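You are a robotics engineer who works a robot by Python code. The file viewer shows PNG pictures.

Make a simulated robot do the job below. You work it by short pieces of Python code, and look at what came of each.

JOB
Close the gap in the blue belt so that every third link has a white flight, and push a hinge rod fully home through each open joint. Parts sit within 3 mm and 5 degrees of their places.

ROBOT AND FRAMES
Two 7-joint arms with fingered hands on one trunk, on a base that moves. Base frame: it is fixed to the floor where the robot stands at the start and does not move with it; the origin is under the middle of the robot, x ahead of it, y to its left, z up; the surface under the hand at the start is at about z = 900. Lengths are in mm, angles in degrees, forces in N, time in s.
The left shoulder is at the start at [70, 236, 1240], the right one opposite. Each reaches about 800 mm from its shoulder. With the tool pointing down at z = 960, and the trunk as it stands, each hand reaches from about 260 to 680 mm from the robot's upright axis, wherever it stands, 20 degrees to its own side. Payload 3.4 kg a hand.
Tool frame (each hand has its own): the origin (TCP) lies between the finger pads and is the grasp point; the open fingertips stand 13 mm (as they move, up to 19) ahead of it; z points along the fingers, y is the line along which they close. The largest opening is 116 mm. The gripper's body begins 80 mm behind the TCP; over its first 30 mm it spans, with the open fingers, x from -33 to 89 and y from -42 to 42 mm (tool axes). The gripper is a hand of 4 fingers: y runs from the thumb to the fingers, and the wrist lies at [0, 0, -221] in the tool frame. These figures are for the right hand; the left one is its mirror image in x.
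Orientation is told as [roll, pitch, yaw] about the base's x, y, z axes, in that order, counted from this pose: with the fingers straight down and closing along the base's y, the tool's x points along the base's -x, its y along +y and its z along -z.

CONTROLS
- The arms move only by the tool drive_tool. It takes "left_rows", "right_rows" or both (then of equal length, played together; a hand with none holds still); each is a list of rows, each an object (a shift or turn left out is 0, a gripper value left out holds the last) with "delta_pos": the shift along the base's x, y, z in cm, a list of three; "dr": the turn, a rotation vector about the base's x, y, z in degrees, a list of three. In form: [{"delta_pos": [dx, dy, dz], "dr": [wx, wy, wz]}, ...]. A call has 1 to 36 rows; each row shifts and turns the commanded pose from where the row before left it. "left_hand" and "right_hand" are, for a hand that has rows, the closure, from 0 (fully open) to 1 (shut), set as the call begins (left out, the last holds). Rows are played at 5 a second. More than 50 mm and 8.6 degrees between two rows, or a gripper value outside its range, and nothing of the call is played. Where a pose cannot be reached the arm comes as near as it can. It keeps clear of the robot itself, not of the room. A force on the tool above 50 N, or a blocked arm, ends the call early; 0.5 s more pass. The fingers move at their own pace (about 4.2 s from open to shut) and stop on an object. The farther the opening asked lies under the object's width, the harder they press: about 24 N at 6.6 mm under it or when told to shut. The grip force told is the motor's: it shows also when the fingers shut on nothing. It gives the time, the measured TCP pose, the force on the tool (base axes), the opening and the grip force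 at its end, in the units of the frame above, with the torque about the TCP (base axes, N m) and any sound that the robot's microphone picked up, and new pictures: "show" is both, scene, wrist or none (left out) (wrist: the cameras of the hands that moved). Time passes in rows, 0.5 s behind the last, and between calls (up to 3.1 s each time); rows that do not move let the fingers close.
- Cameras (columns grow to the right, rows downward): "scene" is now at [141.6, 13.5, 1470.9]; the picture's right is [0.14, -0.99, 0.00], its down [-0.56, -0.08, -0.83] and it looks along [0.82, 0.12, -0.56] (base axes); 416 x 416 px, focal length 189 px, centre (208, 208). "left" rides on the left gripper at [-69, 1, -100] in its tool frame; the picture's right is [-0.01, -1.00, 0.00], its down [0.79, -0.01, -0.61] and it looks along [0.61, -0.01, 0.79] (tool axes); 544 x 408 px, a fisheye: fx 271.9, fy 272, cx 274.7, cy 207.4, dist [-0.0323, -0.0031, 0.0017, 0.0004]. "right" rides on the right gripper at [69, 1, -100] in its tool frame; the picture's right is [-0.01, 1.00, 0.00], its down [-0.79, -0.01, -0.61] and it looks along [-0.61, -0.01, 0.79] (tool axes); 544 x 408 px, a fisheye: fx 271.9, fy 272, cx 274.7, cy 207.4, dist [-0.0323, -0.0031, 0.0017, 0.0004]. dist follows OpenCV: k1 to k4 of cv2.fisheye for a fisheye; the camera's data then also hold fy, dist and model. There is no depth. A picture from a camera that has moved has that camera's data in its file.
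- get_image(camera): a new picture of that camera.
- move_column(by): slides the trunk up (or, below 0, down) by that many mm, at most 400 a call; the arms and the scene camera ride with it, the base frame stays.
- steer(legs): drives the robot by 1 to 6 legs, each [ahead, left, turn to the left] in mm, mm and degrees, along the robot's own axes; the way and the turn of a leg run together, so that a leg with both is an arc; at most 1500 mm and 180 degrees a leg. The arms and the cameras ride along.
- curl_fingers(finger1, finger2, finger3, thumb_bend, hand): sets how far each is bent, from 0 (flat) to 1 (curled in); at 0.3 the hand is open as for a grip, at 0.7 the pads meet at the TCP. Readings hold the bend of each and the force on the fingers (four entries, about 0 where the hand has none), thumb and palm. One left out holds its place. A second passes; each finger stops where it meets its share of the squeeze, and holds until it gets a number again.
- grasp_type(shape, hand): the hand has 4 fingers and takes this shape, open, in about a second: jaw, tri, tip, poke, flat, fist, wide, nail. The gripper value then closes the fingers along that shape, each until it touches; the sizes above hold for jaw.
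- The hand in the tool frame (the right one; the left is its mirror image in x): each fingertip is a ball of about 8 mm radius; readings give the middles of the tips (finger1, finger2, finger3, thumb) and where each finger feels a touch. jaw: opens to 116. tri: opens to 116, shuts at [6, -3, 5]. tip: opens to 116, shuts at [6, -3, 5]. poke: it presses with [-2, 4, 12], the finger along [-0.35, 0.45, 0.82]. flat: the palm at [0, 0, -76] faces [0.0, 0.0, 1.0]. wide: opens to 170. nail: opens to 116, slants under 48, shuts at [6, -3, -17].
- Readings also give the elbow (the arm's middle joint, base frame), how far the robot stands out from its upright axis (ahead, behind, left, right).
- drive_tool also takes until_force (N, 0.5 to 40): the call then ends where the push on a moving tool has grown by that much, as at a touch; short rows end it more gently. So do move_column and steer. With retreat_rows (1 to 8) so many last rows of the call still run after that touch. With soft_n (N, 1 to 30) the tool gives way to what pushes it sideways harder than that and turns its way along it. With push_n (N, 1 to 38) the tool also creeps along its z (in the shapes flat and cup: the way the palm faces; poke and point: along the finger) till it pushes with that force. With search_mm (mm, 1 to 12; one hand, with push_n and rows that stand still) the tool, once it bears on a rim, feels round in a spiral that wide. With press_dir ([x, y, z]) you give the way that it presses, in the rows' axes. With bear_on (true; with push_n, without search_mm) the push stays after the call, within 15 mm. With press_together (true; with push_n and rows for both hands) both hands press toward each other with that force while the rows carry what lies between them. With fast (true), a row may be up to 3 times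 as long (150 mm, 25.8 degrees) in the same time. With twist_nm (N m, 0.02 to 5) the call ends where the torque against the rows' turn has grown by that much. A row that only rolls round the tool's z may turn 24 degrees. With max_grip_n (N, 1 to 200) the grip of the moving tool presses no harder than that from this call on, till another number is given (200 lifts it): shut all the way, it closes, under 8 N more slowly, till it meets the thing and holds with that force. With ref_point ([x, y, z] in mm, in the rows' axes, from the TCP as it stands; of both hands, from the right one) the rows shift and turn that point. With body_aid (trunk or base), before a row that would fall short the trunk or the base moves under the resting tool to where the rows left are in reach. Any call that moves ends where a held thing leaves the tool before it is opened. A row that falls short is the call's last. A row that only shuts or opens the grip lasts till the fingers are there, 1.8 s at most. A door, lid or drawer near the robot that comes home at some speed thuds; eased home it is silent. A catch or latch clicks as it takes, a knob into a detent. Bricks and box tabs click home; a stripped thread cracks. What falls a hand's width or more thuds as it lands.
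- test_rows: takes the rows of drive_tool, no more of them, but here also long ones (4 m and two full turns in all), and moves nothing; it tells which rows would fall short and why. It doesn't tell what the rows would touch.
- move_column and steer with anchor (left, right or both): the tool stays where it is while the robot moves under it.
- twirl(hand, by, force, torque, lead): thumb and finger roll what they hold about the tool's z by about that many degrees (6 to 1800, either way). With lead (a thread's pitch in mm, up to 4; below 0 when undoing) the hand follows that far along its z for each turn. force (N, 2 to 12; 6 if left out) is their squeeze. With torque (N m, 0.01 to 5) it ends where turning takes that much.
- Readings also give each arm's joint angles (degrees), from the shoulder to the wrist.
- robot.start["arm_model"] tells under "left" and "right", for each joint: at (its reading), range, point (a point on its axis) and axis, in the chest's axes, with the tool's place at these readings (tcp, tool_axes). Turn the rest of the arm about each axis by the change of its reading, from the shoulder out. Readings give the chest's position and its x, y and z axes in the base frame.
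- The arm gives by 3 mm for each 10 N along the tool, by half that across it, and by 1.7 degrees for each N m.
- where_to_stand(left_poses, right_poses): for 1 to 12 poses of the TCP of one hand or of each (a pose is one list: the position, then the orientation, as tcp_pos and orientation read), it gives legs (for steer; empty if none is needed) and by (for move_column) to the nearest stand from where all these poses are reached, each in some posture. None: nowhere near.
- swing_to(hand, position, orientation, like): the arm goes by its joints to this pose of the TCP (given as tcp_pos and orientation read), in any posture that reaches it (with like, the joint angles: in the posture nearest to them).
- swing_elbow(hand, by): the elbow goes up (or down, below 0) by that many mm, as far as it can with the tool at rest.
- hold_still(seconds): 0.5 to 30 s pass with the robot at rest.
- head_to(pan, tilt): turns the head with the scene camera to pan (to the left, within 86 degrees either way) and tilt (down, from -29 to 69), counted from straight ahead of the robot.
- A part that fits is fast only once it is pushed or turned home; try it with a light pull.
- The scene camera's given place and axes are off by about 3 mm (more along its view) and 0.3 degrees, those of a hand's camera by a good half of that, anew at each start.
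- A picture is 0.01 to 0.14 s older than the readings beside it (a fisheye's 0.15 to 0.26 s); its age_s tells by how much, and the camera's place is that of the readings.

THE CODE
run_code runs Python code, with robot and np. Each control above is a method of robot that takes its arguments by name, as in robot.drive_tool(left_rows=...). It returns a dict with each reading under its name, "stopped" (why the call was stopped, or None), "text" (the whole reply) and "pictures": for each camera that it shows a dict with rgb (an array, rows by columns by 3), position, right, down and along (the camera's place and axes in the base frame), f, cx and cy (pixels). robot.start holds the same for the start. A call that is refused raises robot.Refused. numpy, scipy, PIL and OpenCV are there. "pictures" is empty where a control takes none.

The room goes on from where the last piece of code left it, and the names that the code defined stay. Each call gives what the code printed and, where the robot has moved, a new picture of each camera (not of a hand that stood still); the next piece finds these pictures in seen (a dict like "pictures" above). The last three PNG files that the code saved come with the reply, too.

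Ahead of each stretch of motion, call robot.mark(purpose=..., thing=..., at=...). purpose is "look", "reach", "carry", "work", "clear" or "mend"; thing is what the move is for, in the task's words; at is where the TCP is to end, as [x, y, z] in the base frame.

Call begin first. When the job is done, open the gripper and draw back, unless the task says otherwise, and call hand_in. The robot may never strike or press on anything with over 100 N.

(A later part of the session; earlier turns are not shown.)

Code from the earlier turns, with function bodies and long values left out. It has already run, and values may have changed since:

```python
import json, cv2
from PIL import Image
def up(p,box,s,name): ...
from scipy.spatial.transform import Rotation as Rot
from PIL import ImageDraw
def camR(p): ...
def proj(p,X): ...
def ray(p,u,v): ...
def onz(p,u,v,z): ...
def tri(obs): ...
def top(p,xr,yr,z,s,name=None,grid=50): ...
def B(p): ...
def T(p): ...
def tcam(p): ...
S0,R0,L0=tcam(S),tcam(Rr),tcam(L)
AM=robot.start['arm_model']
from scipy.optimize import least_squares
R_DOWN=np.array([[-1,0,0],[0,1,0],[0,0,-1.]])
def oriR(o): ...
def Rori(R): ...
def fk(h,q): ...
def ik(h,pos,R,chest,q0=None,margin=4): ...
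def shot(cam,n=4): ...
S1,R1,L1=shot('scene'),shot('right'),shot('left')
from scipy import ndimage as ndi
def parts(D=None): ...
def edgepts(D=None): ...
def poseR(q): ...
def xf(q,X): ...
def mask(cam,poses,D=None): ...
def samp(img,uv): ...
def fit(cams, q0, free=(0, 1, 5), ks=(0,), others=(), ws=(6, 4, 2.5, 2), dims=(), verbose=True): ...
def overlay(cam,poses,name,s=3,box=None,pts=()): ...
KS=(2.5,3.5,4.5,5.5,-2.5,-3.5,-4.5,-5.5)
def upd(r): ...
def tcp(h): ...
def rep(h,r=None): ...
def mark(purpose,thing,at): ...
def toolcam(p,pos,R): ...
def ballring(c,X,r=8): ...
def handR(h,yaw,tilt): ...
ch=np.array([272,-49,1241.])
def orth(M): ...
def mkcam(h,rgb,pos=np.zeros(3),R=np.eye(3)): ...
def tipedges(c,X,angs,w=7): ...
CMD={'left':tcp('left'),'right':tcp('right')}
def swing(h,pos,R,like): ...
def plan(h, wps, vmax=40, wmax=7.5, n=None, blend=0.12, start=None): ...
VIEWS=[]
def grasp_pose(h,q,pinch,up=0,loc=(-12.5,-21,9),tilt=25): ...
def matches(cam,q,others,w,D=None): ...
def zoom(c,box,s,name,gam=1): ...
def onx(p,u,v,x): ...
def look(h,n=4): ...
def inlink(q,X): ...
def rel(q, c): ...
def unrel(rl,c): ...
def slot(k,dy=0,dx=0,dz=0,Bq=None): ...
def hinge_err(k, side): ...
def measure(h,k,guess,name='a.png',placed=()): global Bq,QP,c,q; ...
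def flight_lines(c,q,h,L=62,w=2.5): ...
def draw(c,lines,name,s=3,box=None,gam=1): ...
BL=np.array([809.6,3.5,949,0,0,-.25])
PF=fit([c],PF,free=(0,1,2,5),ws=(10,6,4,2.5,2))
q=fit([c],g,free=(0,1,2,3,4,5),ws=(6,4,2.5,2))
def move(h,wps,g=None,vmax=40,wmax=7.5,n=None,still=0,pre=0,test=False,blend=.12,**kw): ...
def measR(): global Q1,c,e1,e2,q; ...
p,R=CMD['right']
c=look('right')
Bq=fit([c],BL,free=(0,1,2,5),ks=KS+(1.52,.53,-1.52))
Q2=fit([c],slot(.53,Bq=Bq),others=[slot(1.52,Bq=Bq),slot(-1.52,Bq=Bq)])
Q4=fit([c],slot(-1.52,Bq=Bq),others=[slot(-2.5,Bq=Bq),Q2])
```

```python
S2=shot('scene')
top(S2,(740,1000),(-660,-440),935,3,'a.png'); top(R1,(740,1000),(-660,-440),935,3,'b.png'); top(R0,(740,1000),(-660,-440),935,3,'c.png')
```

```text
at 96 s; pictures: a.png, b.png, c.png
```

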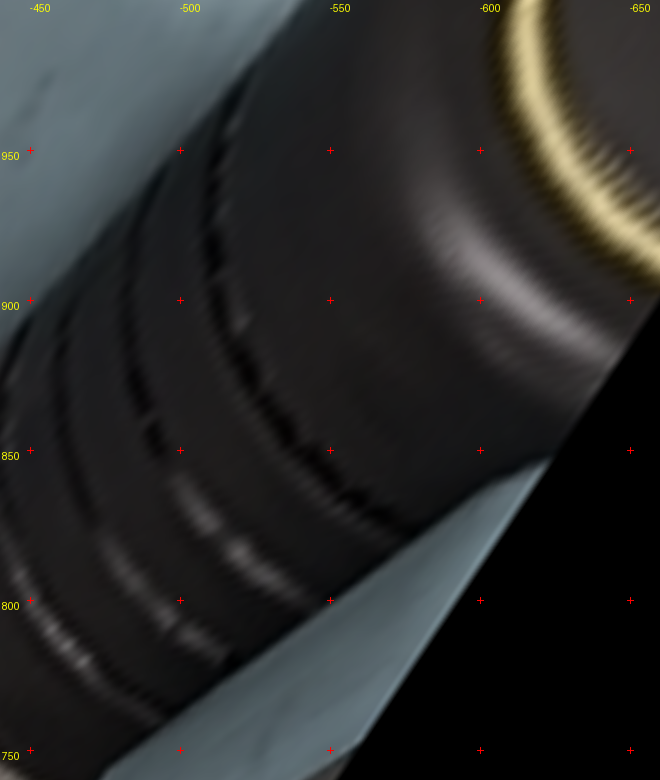

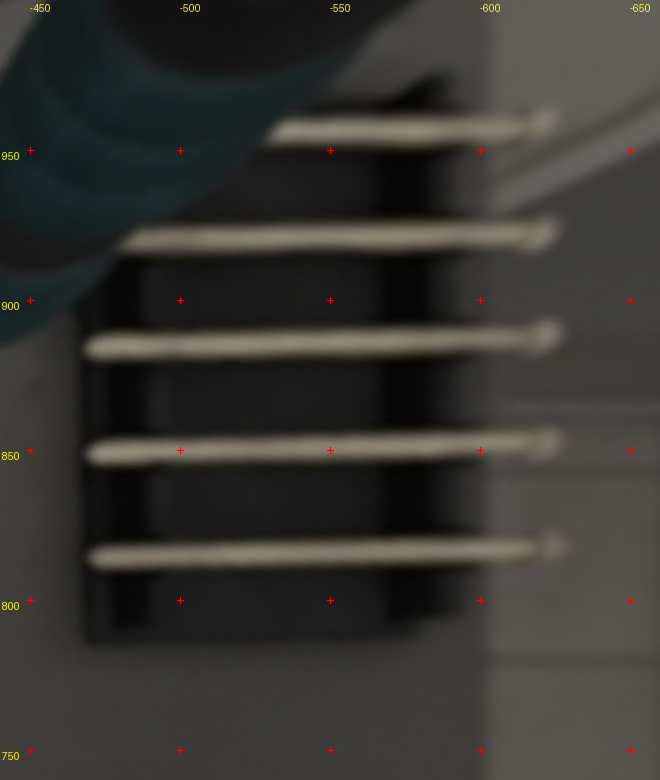

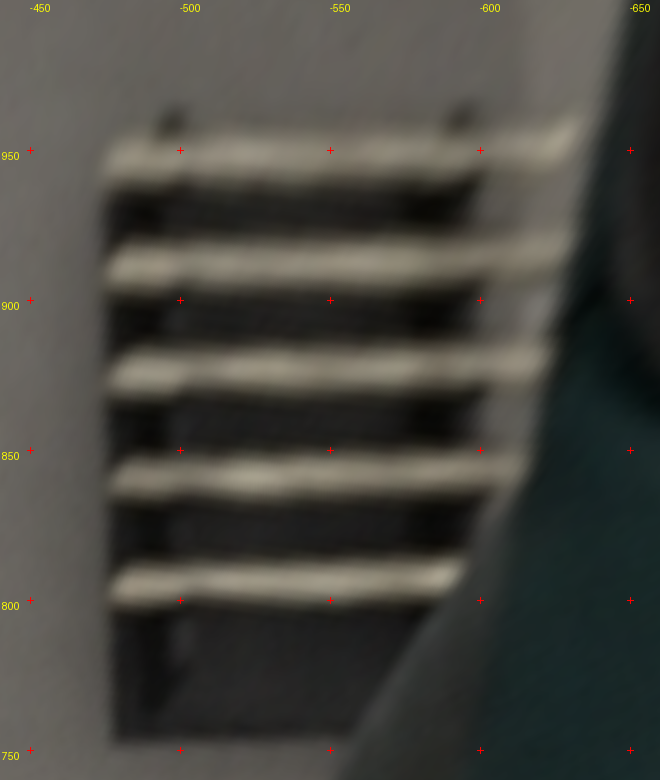

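```python
top(S1,(740,1000),(-660,-440),935,3,'a.png')
for i,v in enumerate(VIEWS):
    if v['h']=='right': print(i,v['tp'].round(),Rori(v['tR']).round())
zoom(VIEWS[25],(15,250,105,335),10,'b.png',.7); zoom(VIEWS[24],(35,170,125,255),10,'c.png',.7)
def rodR(yaw,roll,pitch=0): return Rot.from_euler('xyz',[roll,pitch,yaw],degrees=True).as_matrix()@R_DOWN
qf=[80,50,-90,55,92,-75,-160]
for u,roll in[(818,0),(818,-10),(818,-20),(854,-15),(854,-25),(890,-25),(890,-35),(926,-35),(926,-45),(962,-40),(962,-50)]:
    for q0 in(qf,[80,50,-90,55,-88,75,10]):
        qq,e=ik('right',np.array([u,-545,935.]),rodR(91,roll),ch,q0); print(u,roll,qq.round(),round(e,1),(fk('right',qq)[2][3]+ch).round())
```

```text
24 [ 657. -207. 1086.] [  0. -10.  -4.]
25 [ 631. -204.  942.] [ -0. -10.  -3.]
26 [ 631. -203.  915.] [ -0. -10.  -3.]
27 [ 631. -203.  916.] [  0. -10.  -3.]
28 [ 823.   -0. 1013.] [  0. -22.  90.]
29 [827.   0. 980.] [ -1. -21.  90.]
30 [823.  -2. 973.] [  0. -22.  90.]
31 [824. -18. 971.] [  0. -22.  90.]
32 [825. -19. 971.] [ -0. -22.  90.]
33 [ 825.  -17. 1016.] [  0. -10.  90.]
818 0 [  89.   60. -106.   66.   90.  -72. -168.] 31.2 [ 501. -508. 1232.]
818 0 [ 80.  53. -91.  47. -88.  80.  -7.] 0.0 [ 523. -487. 1210.]
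818 -10 [  93.   66. -111.   73.   90.  -61. -168.] 20.6 [ 476. -524. 1238.]
818 -10 [ 79.  64. -90.  64. -90.  69.  -1.] 0.0 [ 482. -519. 1213.]
818 -20 [ 100.   71. -121.   80.   90.  -49. -168.] 12.0 [ 450. -537. 1245.]
818 -20 [ 76.  72. -90.  76. -92.  56.   3.] 0.0 [ 446. -537. 1215.]
854 -15 [  91.   62. -111.   68.   90.  -55. -168.] 22.9 [ 491. -514. 1235.]
854 -15 [ 78.  59. -89.  57. -89.  64.  -4.] 0.0 [ 500. -506. 1207.]
854 -25 [  95.   67. -118.   75.   90.  -43. -168.] 13.5 [ 468. -528. 1240.]
854 -25 [ 75.  68. -89.  70. -91.  51.   1.] 0.0 [ 465. -528. 1208.]
890 -25 [  90.   60. -113.   66.   90.  -43. -168.] 20.5 [ 497. -511. 1231.]
890 -25 [ 75.  58. -87.  56. -89.  53.  -5.] 0.0 [ 502. -503. 1200.]
890 -35 [  92.   65. -118.   71.   90.  -30. -168.] 11.3 [ 477. -523. 1233.]
890 -35 [ 72.  66. -88.  67. -91.  39.  -0.] 0.0 [ 471. -523. 1200.]
926 -35 [  87.   58. -113.   62.   90.  -31. -168.] 18.7 [ 505. -504. 1223.]
926 -35 [ 72.  56. -85.  52. -87.  42.  -8.] 0.0 [ 507. -497. 1189.]
926 -45 [  87.   62. -116.   66.   90.  -18. -168.] 10.0 [ 491. -514. 1221.]
926 -45 [ 68.  62. -85.  61. -89.  27.  -4.] 0.0 [ 481. -514. 1186.]
962 -40 [  84.   52. -111.   54.   90.  -25. -168.] 23.1 [ 525. -486. 1211.]
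962 -40 [ 70.  47. -80.  38. -83.  38. -18.] 0.0 [ 534. -468. 1176.]
962 -50 [  82.   55. -113.   57.   90.  -12. -168.] 14.3 [ 513. -496. 1205.]
962 -50 [ 64.  54. -78.  49. -83.  24. -16.] 0.0 [ 507. -490. 1167.]
at 96 s; pictures: a.png, b.png, c.png
```

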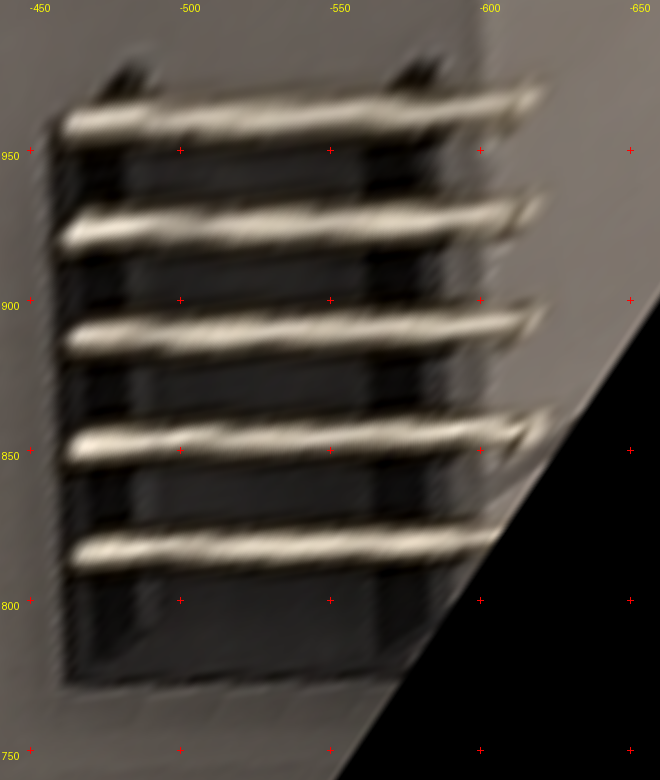

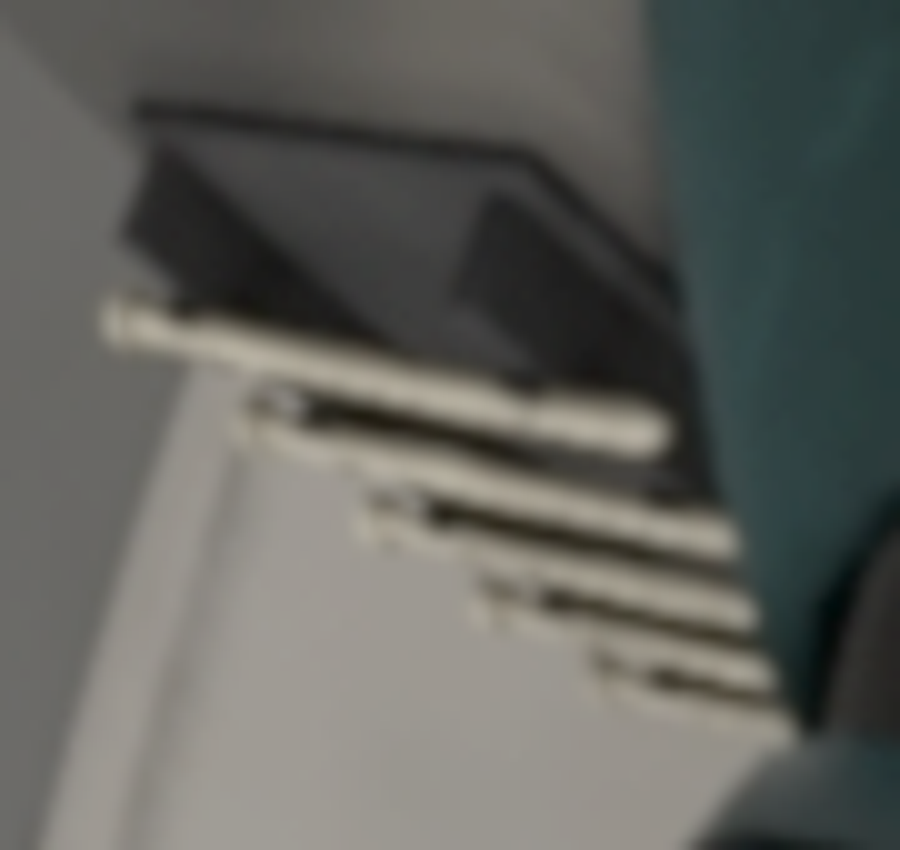

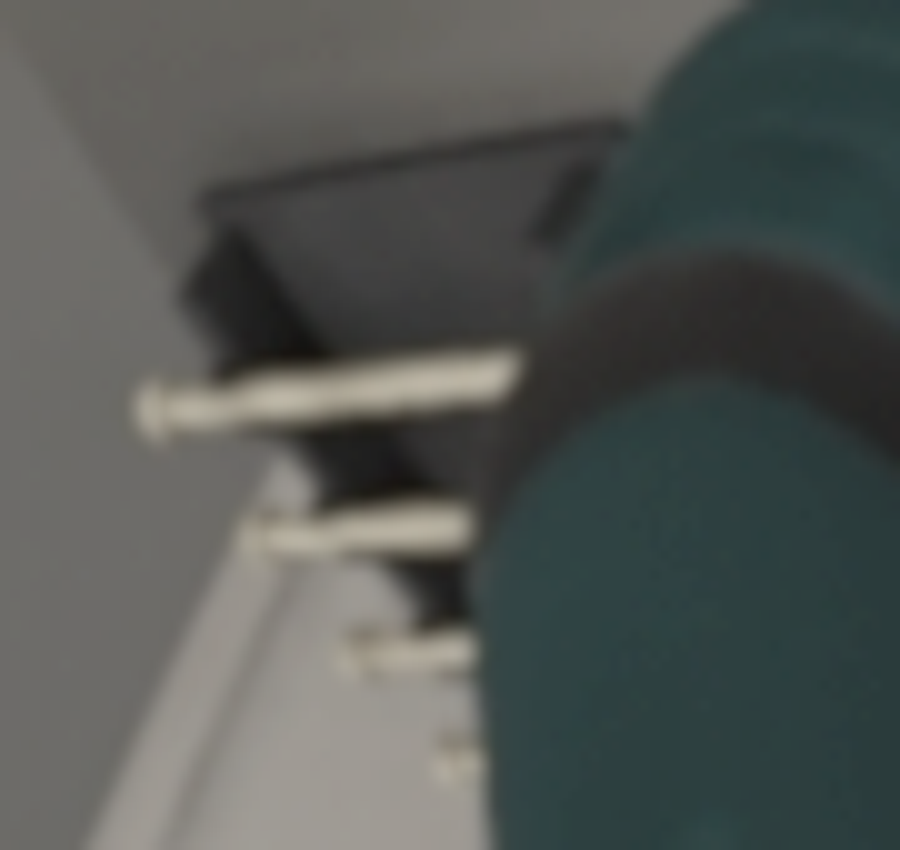

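```python
for v in(80,4,-72):
  for u in(615,710):
    for roll in(0,15,-15):
        qq,e=ik('right',np.array([u,v,958.]),rodR(0,roll),ch,[80,10,-90,90,-88,80,150],margin=10); print(u,v,roll,qq.round(),round(e,1),(fk('right',qq)[2][3]+ch).round())
for u,roll in[(818,-10),(854,-20),(890,-28),(926,-36),(962,-45)]:
    qq,e=ik('right',np.array([u,-577,935.]),rodR(91,roll),ch,[80,50,-90,55,-88,75,10]); print(u,roll,qq.round(),round(e,1))
```

```text
615 80 0 [ 115.  -13. -124.   86.  -49.   53.  162.] 29.0 [ 582. -201. 1337.]
615 80 15 [  37.   -5.  -58.   99. -142.  105.  162.] 6.0 [ 513. -235. 1035.]
615 80 -15 [  67.  -13.  -80.   73. -113.  105.  162.] 46.9 [ 581. -197. 1146.]
710 80 0 [  73.  -12.  -81.   62. -110.   93.  162.] 0.0 [ 591. -200. 1171.]
710 80 15 [  66.   -0.  -74.   77. -113.   85.  162.] 0.0 [ 592. -256. 1138.]
710 80 -15 [  77.  -13.  -86.   62. -108.   96.  162.] 31.3 [ 593. -196. 1185.]
615 4 0 [ 131.  -13. -134.  103.  -39.   40.  162.] 7.4 [ 550. -204. 1397.]
615 4 15 [ 131.   -5. -137.  113.  -44.   23.  162.] 1.2 [ 557. -243. 1403.]
615 4 -15 [ 120.  -13. -129.   91.  -48.   62.  162.] 29.5 [ 574. -202. 1357.]
710 4 0 [  66.    3.  -73.   81. -117.  101.  162.] 0.0 [ 593. -274. 1136.]
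710 4 15 [ 102.   12. -116.   92.  -73.   52.  162.] 0.0 [ 608. -317. 1286.]
710 4 -15 [  75.   -8.  -85.   66. -110.  105.  162.] 2.4 [ 598. -221. 1176.]
615 -72 0 [ 130.    1. -137.  113.  -50.   41.  162.] 11.7 [ 560. -269. 1403.]
615 -72 15 [  35.   25.  -51.  123. -126.  105.  162.] 0.1 [ 501. -380. 1040.]
615 -72 -15 [ 132.  -13. -137.  105.  -42.   53.  162.] 11.6 [ 547. -205. 1402.]
710 -72 0 [  69.   20.  -77.   95. -109.   97.  162.] 0.0 [ 591. -351. 1153.]
710 -72 15 [ 79.  32. -90. 102. -95.  73. 159.] 0.0 [ 582. -405. 1194.]
710 -72 -15 [ 113.   -3. -129.   85.  -63.   70.  162.] 0.0 [ 596. -249. 1330.]
818 -10 [ 78.  63. -89.  56. -88.  69.  -8.] 0.0
854 -20 [ 76.  62. -87.  56. -87.  58.  -9.] 0.0
890 -28 [ 73.  59. -85.  51. -85.  50. -12.] 0.0
926 -36 [ 70.  54. -81.  43. -82.  42. -19.] 0.0
962 -45 [ 66.  47. -73.  31. -76.  35. -32.] 0.0
at 96 s; pictures: none, as the robot has not moved
```

```python
import time
AX={h:np.array(AM[h]['axis'])/np.linalg.norm(AM[h]['axis'],axis=1)[:,None] for h in AM}
KK={h:[np.array([[0,-a[2],a[1]],[a[2],0,-a[0]],[-a[1],a[0],0]]) for a in AX[h]] for h in AM}
def fkj(h,q):
    m=AM[h]; R=np.eye(3); t=np.zeros(3); pts=[];ax=[]
    for i in range(7):
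        p=np.array(m['point'][i]); pts.append(R@p+t); ax.append(R@AX[h][i]); a=np.radians(q[i]-m['at'][i]); K=KK[h][i]
        Ri=np.eye(3)+np.sin(a)*K+(1-np.cos(a))*K@K; t=t+R@(p-Ri@p); R=R@Ri
    X=R@np.array(m['tcp'])+t; ax=np.array(ax)
    return X,R@np.array(m['tool_axes']).T,np.r_[np.cross(ax,X-np.array(pts)).T*np.pi/180,ax.T*3],pts
def ik2(h,pos,R,base,q0,margin=8):
    Rb=Rot.from_euler('z',base[3],degrees=True).as_matrix(); pos=Rb.T@(np.array(pos,float)-base[:3]); R=Rb.T@R
    rg=np.array(AM[h]['range']); lo=rg[:,0]+margin; hi=rg[:,1]-margin; lo[3]=25
    q0=np.clip(np.array(q0,float),lo+.1,hi-.1)
    def f(q):
        p,Rq,J,_=fkj(h,q); f.J=J; return np.r_[p-pos,np.degrees(Rot.from_matrix(Rq@R.T).as_rotvec())*3,(q-q0)*0.01]
    s=least_squares(f,q0,jac=lambda q:np.r_[fkj(h,q)[2],np.eye(7)*.01],bounds=(lo,hi),max_nfev=30)
    return s.x,np.linalg.norm(s.fun[:6])
t0=time.time()
for hd in(0,15,30):
  for v0 in(-120,-170,-220,-270):
    base=np.array([268,v0,1241,hd]); out=[]
    for u in(818,890,962):
        es=[(round(ik2('right',[u,-560,935],rodR(91,ro),base,qf)[1]),ro) for ro in(0,-15,-25,-35)]; out.append(min(es,key=lambda x:x[0]))
    ins=[min([(round(ik2('right',[u,v,958],rodR(0,ro),base,[85,-5,-95,70,88,-80,0])[1]),ro) for ro in(0,15,30)],key=lambda x:x[0]) for u,v in((560,80),(705,80),(705,4),(560,-72))]
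    print(hd,v0,out,ins)
print(time.time()-t0)
```

```text
0 -120 [(0, -25), (0, -35), (16, -35)] [(0, 15), (0, 15), (0, 0), (0, 0)]
0 -170 [(0, -15), (0, -25), (3, -35)] [(0, 30), (0, 30), (0, 15), (0, 0)]
0 -220 [(0, 0), (0, -15), (0, -35)] [(15, 30), (32, 30), (0, 30), (0, 0)]
0 -270 [(0, 0), (0, -15), (0, -25)] [(50, 30), (67, 30), (15, 30), (0, 15)]
15 -120 [(0, -25), (0, -35), (9, -35)] [(0, 0), (0, 0), (0, 0), (0, 0)]
15 -170 [(0, 0), (0, -15), (0, -35)] [(0, 0), (0, 15), (0, 0), (0, 0)]
15 -220 [(0, 0), (0, -15), (0, -25)] [(0, 15), (0, 30), (0, 0), (0, 0)]
15 -270 [(0, 0), (0, 0), (0, -15)] [(0, 30), (2, 30), (0, 15), (0, 0)]
30 -120 [(1, -35), (4, -35), (12, -35)] [(0, 0), (0, 0), (0, 0), (9, 0)]
30 -170 [(0, -15), (0, -25), (0, -35)] [(0, 0), (0, 0), (0, 0), (0, 0)]
30 -220 [(0, 0), (0, 0), (0, -25)] [(0, 0), (0, 0), (0, 0), (0, 0)]
30 -270 [(0, 0), (0, 0), (0, -15)] [(0, 15), (0, 15), (0, 0), (0, 0)]
2.6819803714752197
at 96 s; pictures: none, as the robot has not moved
```

```python
def move2(L,Rr_,gl=None,gr=None,test=False,**kw):
    rl,el=L; rr,er=Rr_; n=max(len(rl),len(rr)); z=dict(delta_pos=[0,0,0])
    a=dict(left_rows=rl+[z]*(n-len(rl)),right_rows=rr+[z]*(n-len(rr)))
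    if test: print(n,robot.test_rows(**a)['text']); return
    if gl is not None: a['left_hand']=gl
    if gr is not None: a['right_hand']=gr
    r=upd(robot.drive_tool(**a,**kw))
    for h,e in(('left',el),('right',er)): CMD[h]=tcp(h) if r['stopped'] else e; rep(h)
p,R=CMD['right']
wR=[(p+[-25,-40,45],handR('right',88,5)),(np.array([650,-580,1050.]),rodR(66,-8))]
pgF=xf(PF,[0,0,29]); RgF=handR('left',PF[5],0)
move('right',wR,test=True)
mark('clear','plain link',wR[-1][0])
move('right',wR,g=.8,vmax=45,max_grip_n=200)
mark('reach','link with the white flight',pgF)
move('left',[(pgF,RgF)],g=.85,vmax=15)
move('left',[],g=1,still=1,max_grip_n=20)
c=look('left'); q=fit([c],PF,free=(0,1,2,3,4,5)); print(inlink(q,[c['tp']+c['tR']@t for t in c['tips']]).round(1))
```

```text
17 ['every row is in reach']
right t 99.8 tcp [ 652.8 -580.  1048.8] [-8.2 -0.2 65.9] F [-0.4 -0.1  0. ] M [-0.04  0.01  0.01] w 24.2 g 0.0 stop None
  tips [[19.4, 19.7, 4.8], [-18.4, 19.7, 5.1], [-18.6, -20.0, 3.4], [19.2, -20.1, 3.5]] ff [0.0, 0.1, 0.0, 0.1, 0.0, 0.0] bend [0.62, 0.62, 0.62, 0.62] q [92.2, 100.4, -86.9, 104.5, 87.1, -87.8, -152.0]
  cmd [ 650. -580. 1050.] [-8.  0. 66.] 15 rows
left t 102.0 tcp [692.3 320.6 929.9] [0.  0.1 1.5] F [0.6 0.1 0.3] M [-0.01  0.01  0.02] w 16.2 g 0.0 stop None
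  tips [[-19.2, 16.6, 5.4], [19.3, 17.6, 5.1], [18.9, -17.3, 4.9], [-19.4, -16.1, 5.1]] ff [0.1, 0.1, 0.0, 0.0, 0.0, 0.1] bend [0.64, 0.64, 0.64, 0.64] q [83.8, 77.6, -98.7, 107.8, -95.9, 76.3, -57.6]
  cmd [692.5 319.9 927.8] [0.  0.  1.6] 5 rows
left t 103.4 tcp [693.8 321.3 929.7] [0.  0.2 1.5] F [ 1.2 -0.1 -0.9] M [ 0.02 -0.04  0.  ] w 2.2 g 19.9 stop None
  tips [[-19.0, 7.9, 4.2], [19.0, 8.0, 4.4], [18.8, -8.4, 4.2], [-18.1, -7.3, 3.4]] ff [19.3, 18.2, 17.8, 0.1, 19.5, 0.0] bend [0.7, 0.7, 0.7, 0.72] q [83.7, 77.6, -98.8, 107.7, -95.9, 76.3, -57.6]
  > left_touch: [[-18.9, 3.4, 3.7], [17.8, 2.4, 4.5], [19.5, -3.5, 4.1], [-18.4, -2.9, 3.8]]
  cmd [692.5 319.9 927.8] [0.  0.  1.6] 1 rows
fit [ 6.9181e+02  3.1972e+02  8.9879e+02 -3.9000e-01 -4.5000e-01  2.5500e+00] {} bias -0.25 n 111 mad 0.19
[[ 20.    7.5  24.6]
 [-18.    8.3  24.9]
 [-18.1  -8.1  24.9]
 [ 18.8  -7.6  25.3]]
at 103 s; pictures: scene, right, left
```

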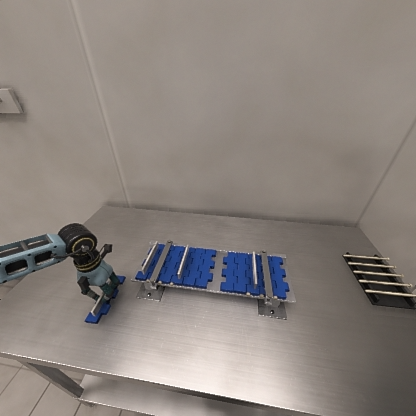

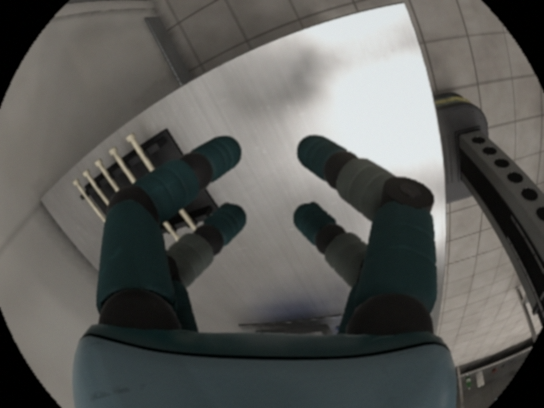

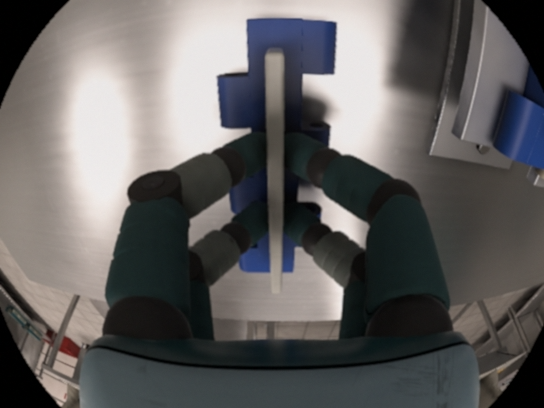

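```python
RL=rel(q,c); cF0=c; p0,R0_=CMD['left']
def hand_for(RL,qq):
    R=poseR(qq)@RL[1].T; return qq[:3]-R@RL[0],R
def Fpose(ref,dx,dy,dz,roll,dyaw=0):
    # right hinge of the flight link at (dx,dy,dz) from the left hinge of link ref
    g=np.array([0,0,0,roll,0,ref[5]+dyaw],float); g[:3]=xf(ref,[dx,19+dy,7+dz])-xf(g,[0,-19,7]); return g
Q4=slot(-1.5,-.5,-.9,Bq=BL); Q2=slot(.5,1.1,.9,Bq=BL)
p,R=hand_for(RL,Fpose(Q4,-.5,.6,21,20))
mark('carry','link with the white flight',hand_for(RL,Fpose(Q4,1,.7,0,0))[0])
wps=[(p0+[0,0,105],R0_),(np.array([745,120,1055.]),rodR(0,8)),(p+[-5,0,45],R),(p,R)]
move('left',wps,test=True)
move('left',wps,vmax=38)
c=look('left'); q=unrel(RL,c); overlay(c,[q,Q2,Q4],'a.png',3,(0,0,544,340)); zoom(c,(120,0,440,180),5,'b.png',.6)
```

```text
14 ['every row is in reach']
left t 107.0 tcp [ 807.6  -25.2 1003.4] [20.4  1.3 -1.1] F [ 0.2  0.2 -0.9] M [-0.02  0.04 -0.01] w 2.3 g 19.7 stop None
  tips [[-19.0, 7.9, 4.2], [19.0, 8.0, 4.4], [18.8, -8.4, 4.2], [-18.1, -7.3, 3.4]] ff [18.1, 18.2, 18.3, 0.0, 18.3, 0.0] bend [0.7, 0.7, 0.7, 0.72] q [90.7, -6.3, -98.4, 48.1, -95.3, 101.0, -37.7]
  > left_touch: [[-19.1, 2.9, 3.6], [17.6, 3.4, 4.1], [18.8, -2.6, 4.0], [-18.2, -3.2, 5.2]]
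  cmd [ 809.   -24.1 1004.1] [20.4  1.  -1. ] 15 rows
at 107 s; pictures: scene, left, a.png, b.png
```

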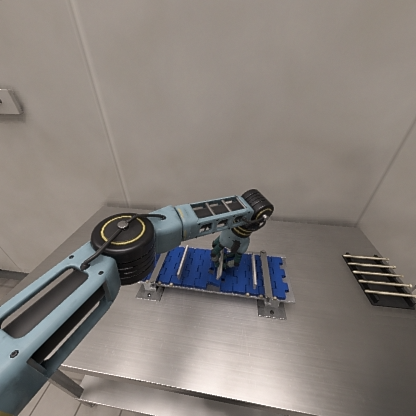

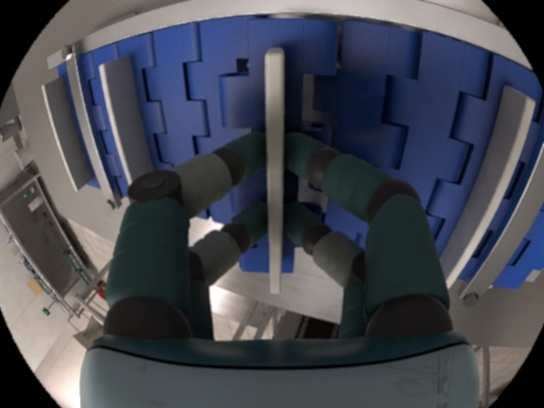

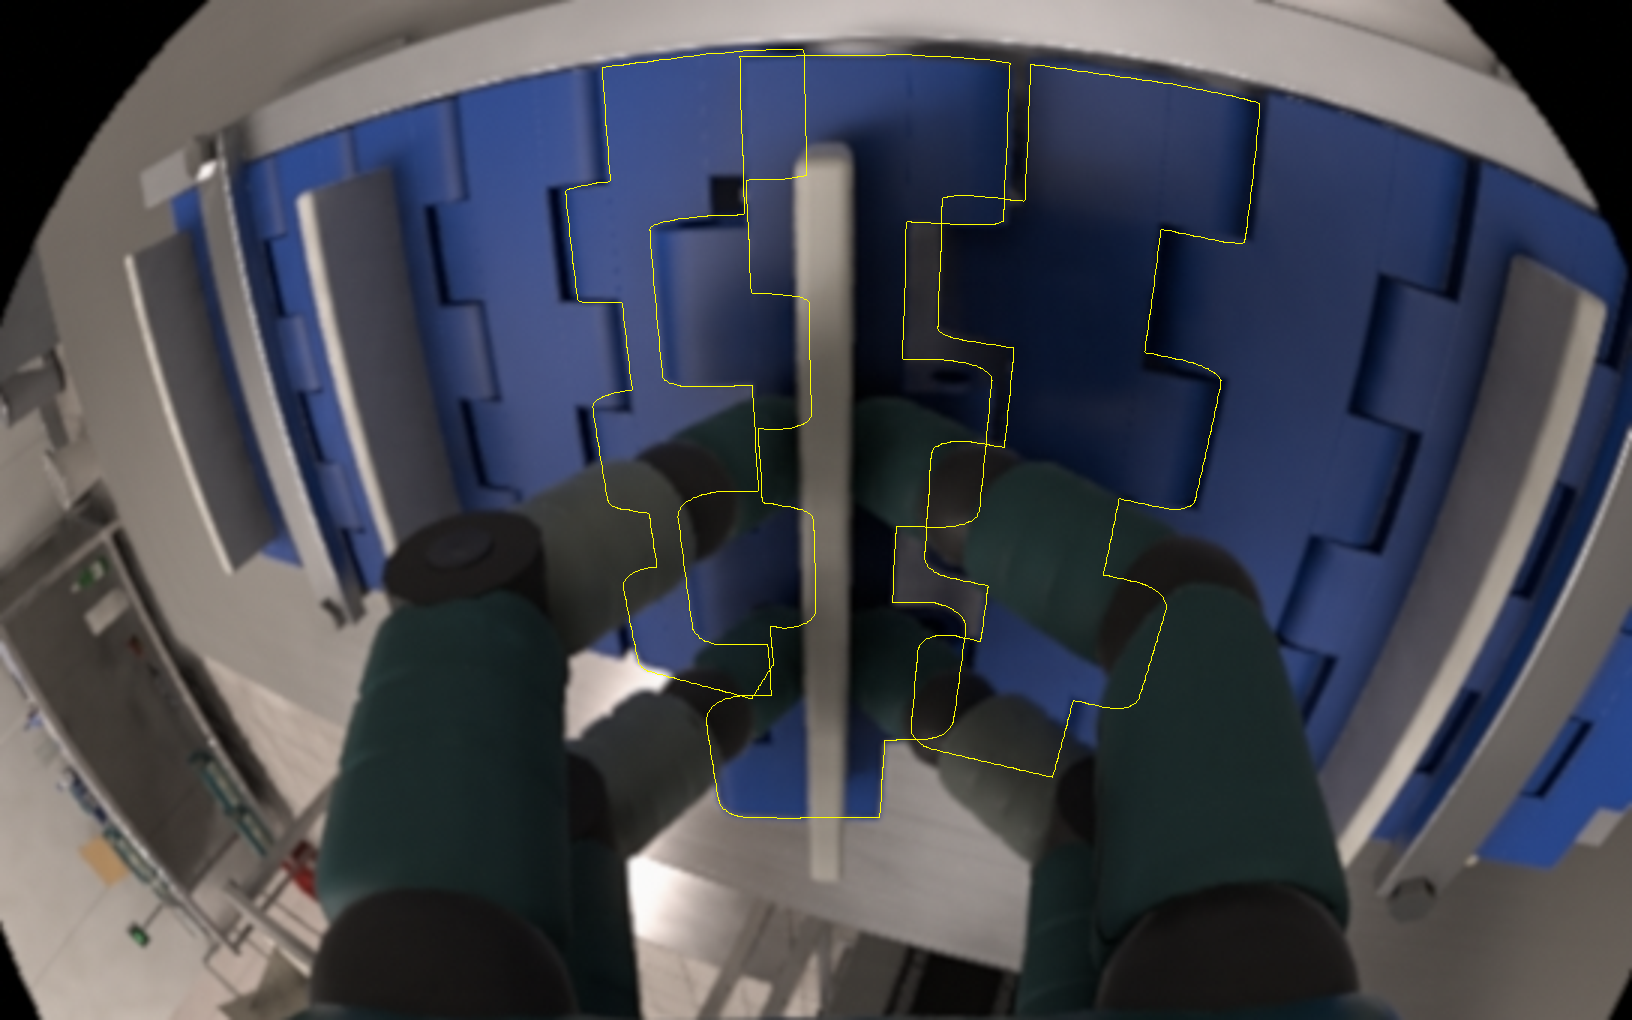

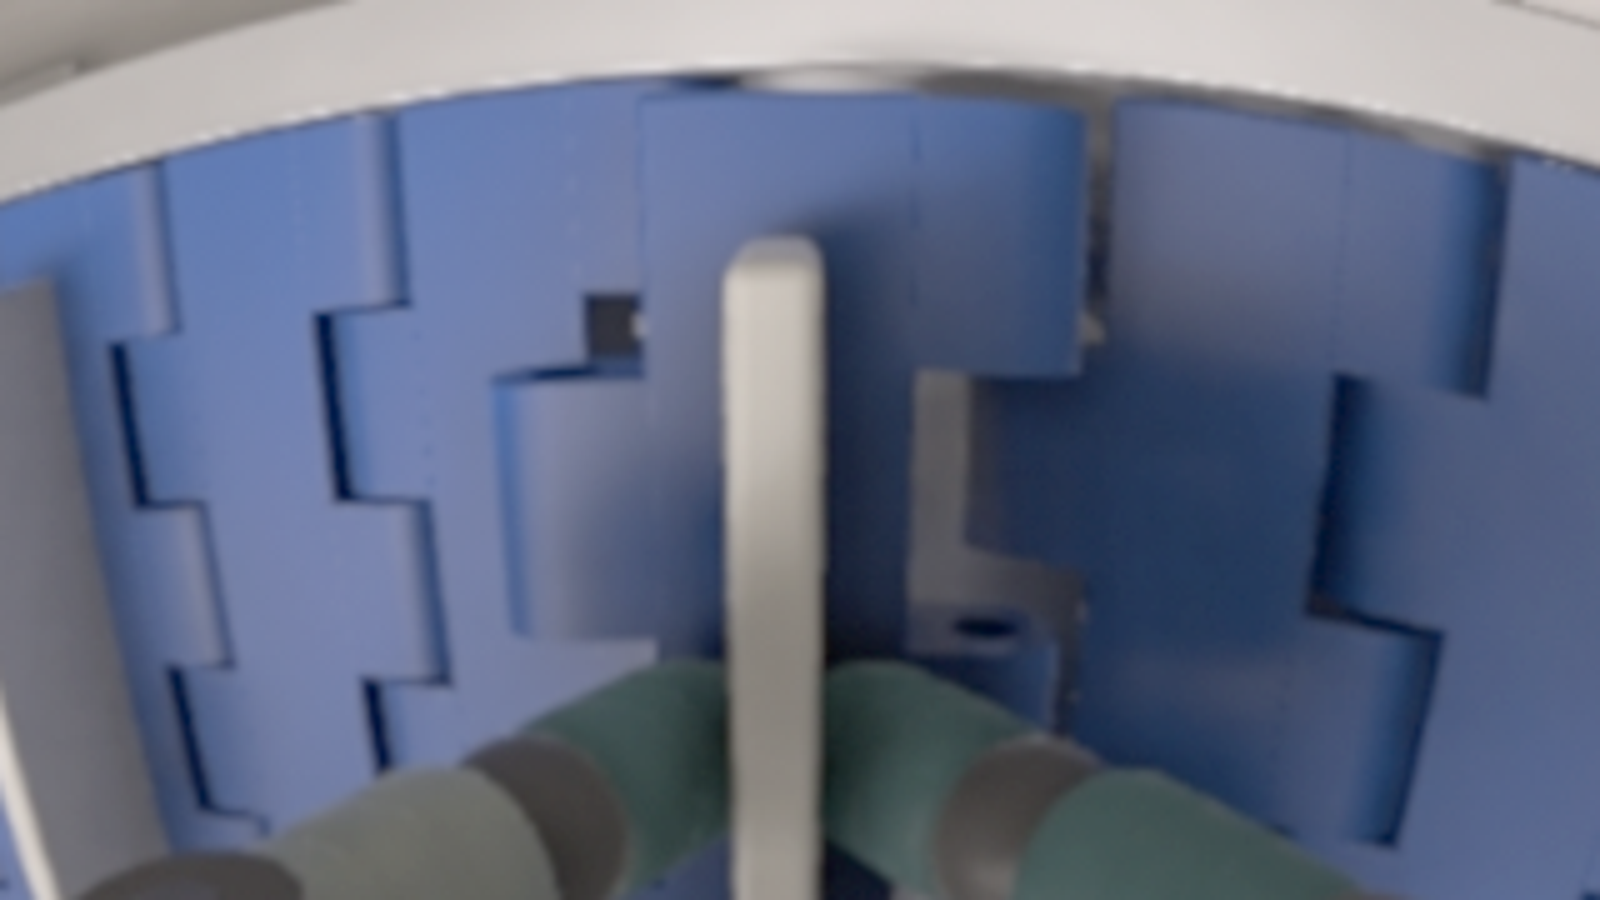

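```python
from scipy.spatial import ConvexHull
def hulls(flight=False):
    H=[]
    pl=parts()+([(-62,62,np.array([[-3,14],[3,14],[3,42],[-3,42]]))] if flight else [])
    for x0,x1,pr in pl:
        V=np.r_[np.c_[np.full(len(pr),x0),pr],np.c_[np.full(len(pr),x1),pr]]
        H.append(np.unique(ConvexHull(V).equations.round(5),axis=0))
    return H
HU={False:hulls(),True:hulls(True)}
def cast(o,d,scene):
    # nearest hit of rays (o,d) on the links: distance, id
    best=np.full(len(d),np.inf); idb=np.full(len(d),-1); nb=np.zeros((len(d),3))
    for i,(q,fl) in enumerate(scene):
        Rq=poseR(q); ol=(o-q[:3])@Rq; dl=d@Rq
        for E in HU[fl]:
            den=dl@E[:,:3].T; num=-(E[:,:3]@ol+E[:,3]); t=num/np.where(abs(den)<1e-12,1e-12,den)
            te=np.where(den<0,t,-np.inf); t0=te.max(1); t1=np.where(den>=0,t,np.inf).min(1)
            m=(t0<t1)&(t0>0)&(t0<best); best[m]=t0[m]; idb[m]=i; nb[m]=(E[te.argmax(1),:3]@Rq.T)[m]
    return best,idb,nb
def rays(p,uv):
    x=(uv[:,0]-p['cx'])/p['f']; y=(uv[:,1]-p['cy'])/p['fy']; td=np.hypot(x,y)+1e-12; th=td.copy();k=p['dist']
    for _ in range(10): th=td/(1+k[0]*th**2+k[1]*th**4+k[2]*th**6+k[3]*th**8)
    return np.c_[np.sin(th)*x/td,np.sin(th)*y/td,np.cos(th)]@camR(p)
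def vis_edges(c,scene,i):
    q=scene[i][0]; Pp,Dd=edgepts(); X=xf(q,Pp); uv=proj(c,X); d=proj(c,xf(q,Pp+Dd*.5))-uv; d/=np.linalg.norm(d,axis=1)[:,None]+1e-9; n=np.c_[-d[:,1],d[:,0]]
    dist=np.linalg.norm(X-c['position'],axis=1)
    ta,ia,na=cast(c['position'],rays(c,uv+n*.03),scene); tb,ib,nb=cast(c['position'],rays(c,uv-n*.03),scene)
    ok=(np.minimum(ta,tb)>dist-1)&((np.maximum(ta,tb)>dist+2.5)|((na*nb).sum(1)<.5))&((ia==i)|(ib==i))
    for s,t_,i_,n_ in((1,ta,ia,na),(-1,tb,ib,nb)):
        t2,i2,n2=cast(c['position'],rays(c,uv+s*n*2.5),scene); ok&=(i2==i_)&((i2<0)|((n2*n_).sum(1)>.6))
    ok&=(uv[:,0]>5)&(uv[:,0]<539)&(uv[:,1]>4)&(uv[:,1]<330)
    if 'occ' in c: ok&=samp(c['occ'].astype(float),uv)<.1
    return np.where(ok)[0],uv,n,d
def fit2(c,scene,i,free=(0,1,5),ws=(4,3,2,2),prior=None):
    scene=list(scene); q=np.array(scene[i][0],float); q00=q.copy(); free=list(free); img=255*(c['rgb']/255.)**.8; E=edgepts()[0]
    for w in ws:
        scene[i]=(q,scene[i][1]); idx,uv,n,d=vis_edges(c,scene,i); ts=np.arange(-w,w+.01,.25); I=[];Tg=[]
        for j in idx:
            pts=uv[j]+ts[:,None]*n[j]
            g=np.sqrt(sum((sum(samp(img[...,k],pts+n[j]+d[j]*s)-samp(img[...,k],pts-n[j]+d[j]*s) for s in(-1.5,0,1.5))/3)**2 for k in range(3)))
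            g=ndi.gaussian_filter1d(g,1.5); k=g.argmax()
            if k in(0,len(ts)-1) or g[k]<4: continue
            I.append(j);Tg.append(pts[k])
        I=np.array(I);Tg=np.array(Tg)
        def f(x):
            qq=q.copy();qq[free]=x; return np.r_[((proj(c,xf(qq,E[I]))-Tg)*n[I]).sum(1),(qq-q00)[free]*(prior or 0)]
        s=least_squares(f,q[free],loss='cauchy',f_scale=max(.4,w/5)); q=q.copy(); q[free]=s.x
    print('fit2',q.round(2),'n',len(I),'mad %.2f'%np.median(abs(s.fun))); return q
def dots(c,scene,name,s=4,box=(0,0,544,340),gam=.6,which=None):
    im=Image.fromarray((255*(c['rgb']/255.)**gam).astype(np.uint8)).crop(box); im=im.resize((im.width*s,im.height*s),Image.BICUBIC); dr=ImageDraw.Draw(im)
    for i in which or range(len(scene)):
        idx,uv,_,_=vis_edges(c,scene,i)
        for u,v in (uv[idx]+.5-box[:2])*s-.5: dr.ellipse([u-1,v-1,u+1,v+1],fill=[(255,0,0),(255,255,0),(0,255,0)][i%3])
    im.save(name)
np.set_printoptions(suppress=True,precision=2)
occF=np.zeros((408,544),np.uint8)
cv2.fillPoly(occF,[np.array([(262,44),(288,44),(288,128),(305,130),(345,150),(415,178),(445,330),(335,330),(352,290),(300,255),(287,240),(285,298),(267,298),(264,236),(240,262),(195,300),(215,330),(100,330),(125,175),(200,150),(250,128),(262,128)])],1)
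cv2.fillPoly(occF,[np.array([(297,182),(318,188),(360,222),(360,245),(325,220),(297,200)])],0)
c['occ']=occF
def scF(): return [(q,True),(Q4,False),(Q2,False),(slot(-1,Bq=Q4,dy=.5,dx=.9),False),(slot(1,Bq=Q2,dy=-.4),False)]
cF0['occ']=occF; qq=fit2(cF0,[(unrel(RL,cF0),True)],0,free=(0,1,2,3,4,5),prior=.5); print(unrel(rel(qq,cF0),c))
q=fit2(c,scF(),0,free=(0,1,2,3,4,5),prior=.7); Q4=fit2(c,scF(),1,free=(0,1,2,5),prior=.2); Q2=fit2(c,scF(),2,free=(0,1,2,5),prior=.2)
def Frep():
    for x in(-75,75): print('x',x,'right hinge',inlink(Q4,xf(q,[x,-19,7]))-[x,19,7],'left hinge',inlink(Q2,xf(q,[x,19,7]))-[x,-19,7])
Frep(); dots(c,scF(),'a.png',5,(170,0,420,290),which=[0,1,2])
```

```text
fit2 [691.58 319.63 898.46  -1.55  -0.03   2.51] n 110 mad 0.29
[807.75 -14.09 976.59  18.87   0.73  -0.24]
fit2 [807.83 -14.48 976.67  18.36   0.66  -0.6 ] n 109 mad 0.26
fit2 [809.27 -53.42 948.42   0.     0.    -0.65] n 56 mad 0.21
fit2 [811.9   22.89 951.52   0.     0.    -0.46] n 44 mad 0.22
x -75 right hinge [-1.85 -0.38 22.77] left hinge [-3.58 -2.39 31.64]
x 75 right hinge [-1.86 -0.25 21.04] left hinge [-3.6  -2.76 29.91]
at 107 s; pictures: a.png
```

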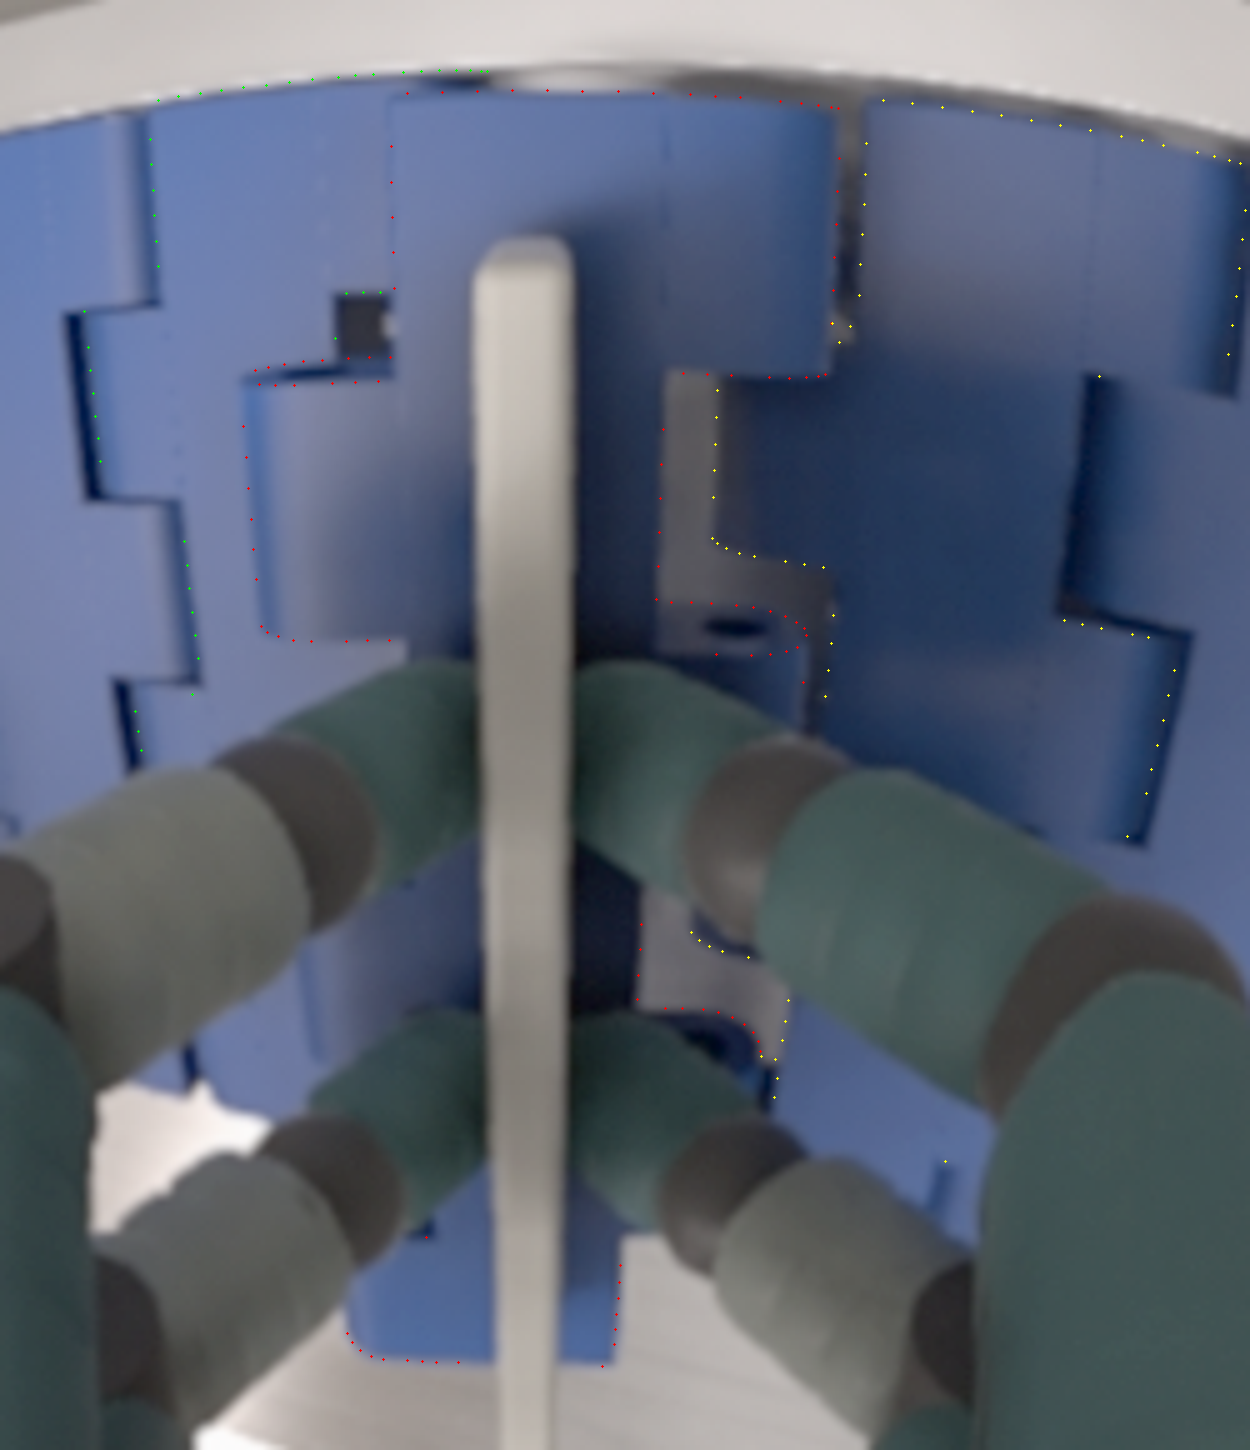

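```python
def Fmove(targets,**kw):
    # move so that the fitted link q goes through the target poses
    p,R=CMD['left']; wps=[]
    for g in targets:
        dR=poseR(g)@poseR(q).T; wps.append((g[:3]+dR@(p-q[:3]),dR@R))
    return move('left',wps,**kw)
def Fmeas():
    global c,q,Q4,Q2,RL
    c=look('left'); c['occ']=occF; q=unrel(RL,c)
    q=fit2(c,scF(),0,free=(0,1,2,3,4,5),prior=1.5,ws=(2,2)); Q4=fit2(c,scF(),1,free=(0,1,2,5),prior=.4); Q2=fit2(c,scF(),2,free=(0,1,2,5),prior=.4)
    Frep(); dots(c,scF(),'a.png',4,(170,0,420,290),which=[0,1,2])
RL=rel(q,c)
Fmove([Fpose(Q4,0,.8,15.5,19)],vmax=4)
Fmeas()
```

```text
left t 108.7 tcp [809.3 -22.5 997.8] [21.1  0.5 -0.9] F [ 0.3  0.6 -2.2] M [-0.06  0.03  0.01] w 2.3 g 20.1 stop None
  tips [[-19.0, 7.9, 4.2], [19.0, 8.0, 4.4], [18.8, -8.4, 4.2], [-18.1, -7.3, 3.4]] ff [18.0, 18.3, 18.2, 0.0, 18.3, 0.0] bend [0.7, 0.7, 0.7, 0.72] q [90.3, -6.1, -99.1, 48.9, -96.0, 100.5, -36.9]
  > left_touch: [[-19.1, 3.1, 4.0], [19.2, 2.8, 4.1], [19.3, -2.9, 4.0], [-18.0, -2.9, 4.0]]
  cmd [810.5 -23.3 997.9] [21.   0.3 -1.1] 3 rows
fit2 [809.76 -13.38 970.49  19.14  -0.14  -0.39] n 104 mad 0.24
fit2 [810.4  -54.08 948.57   0.     0.    -0.43] n 66 mad 0.29
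fit2 [812.59  21.72 951.93   0.     0.     0.03] n 43 mad 0.23
x -75 right hinge [-0.93  1.4  15.12] left hinge [-2.76  0.11 24.22]
x 75 right hinge [-0.93  1.5  15.49] left hinge [-2.76 -0.99 24.59]
at 109 s; pictures: scene, left, a.png
```

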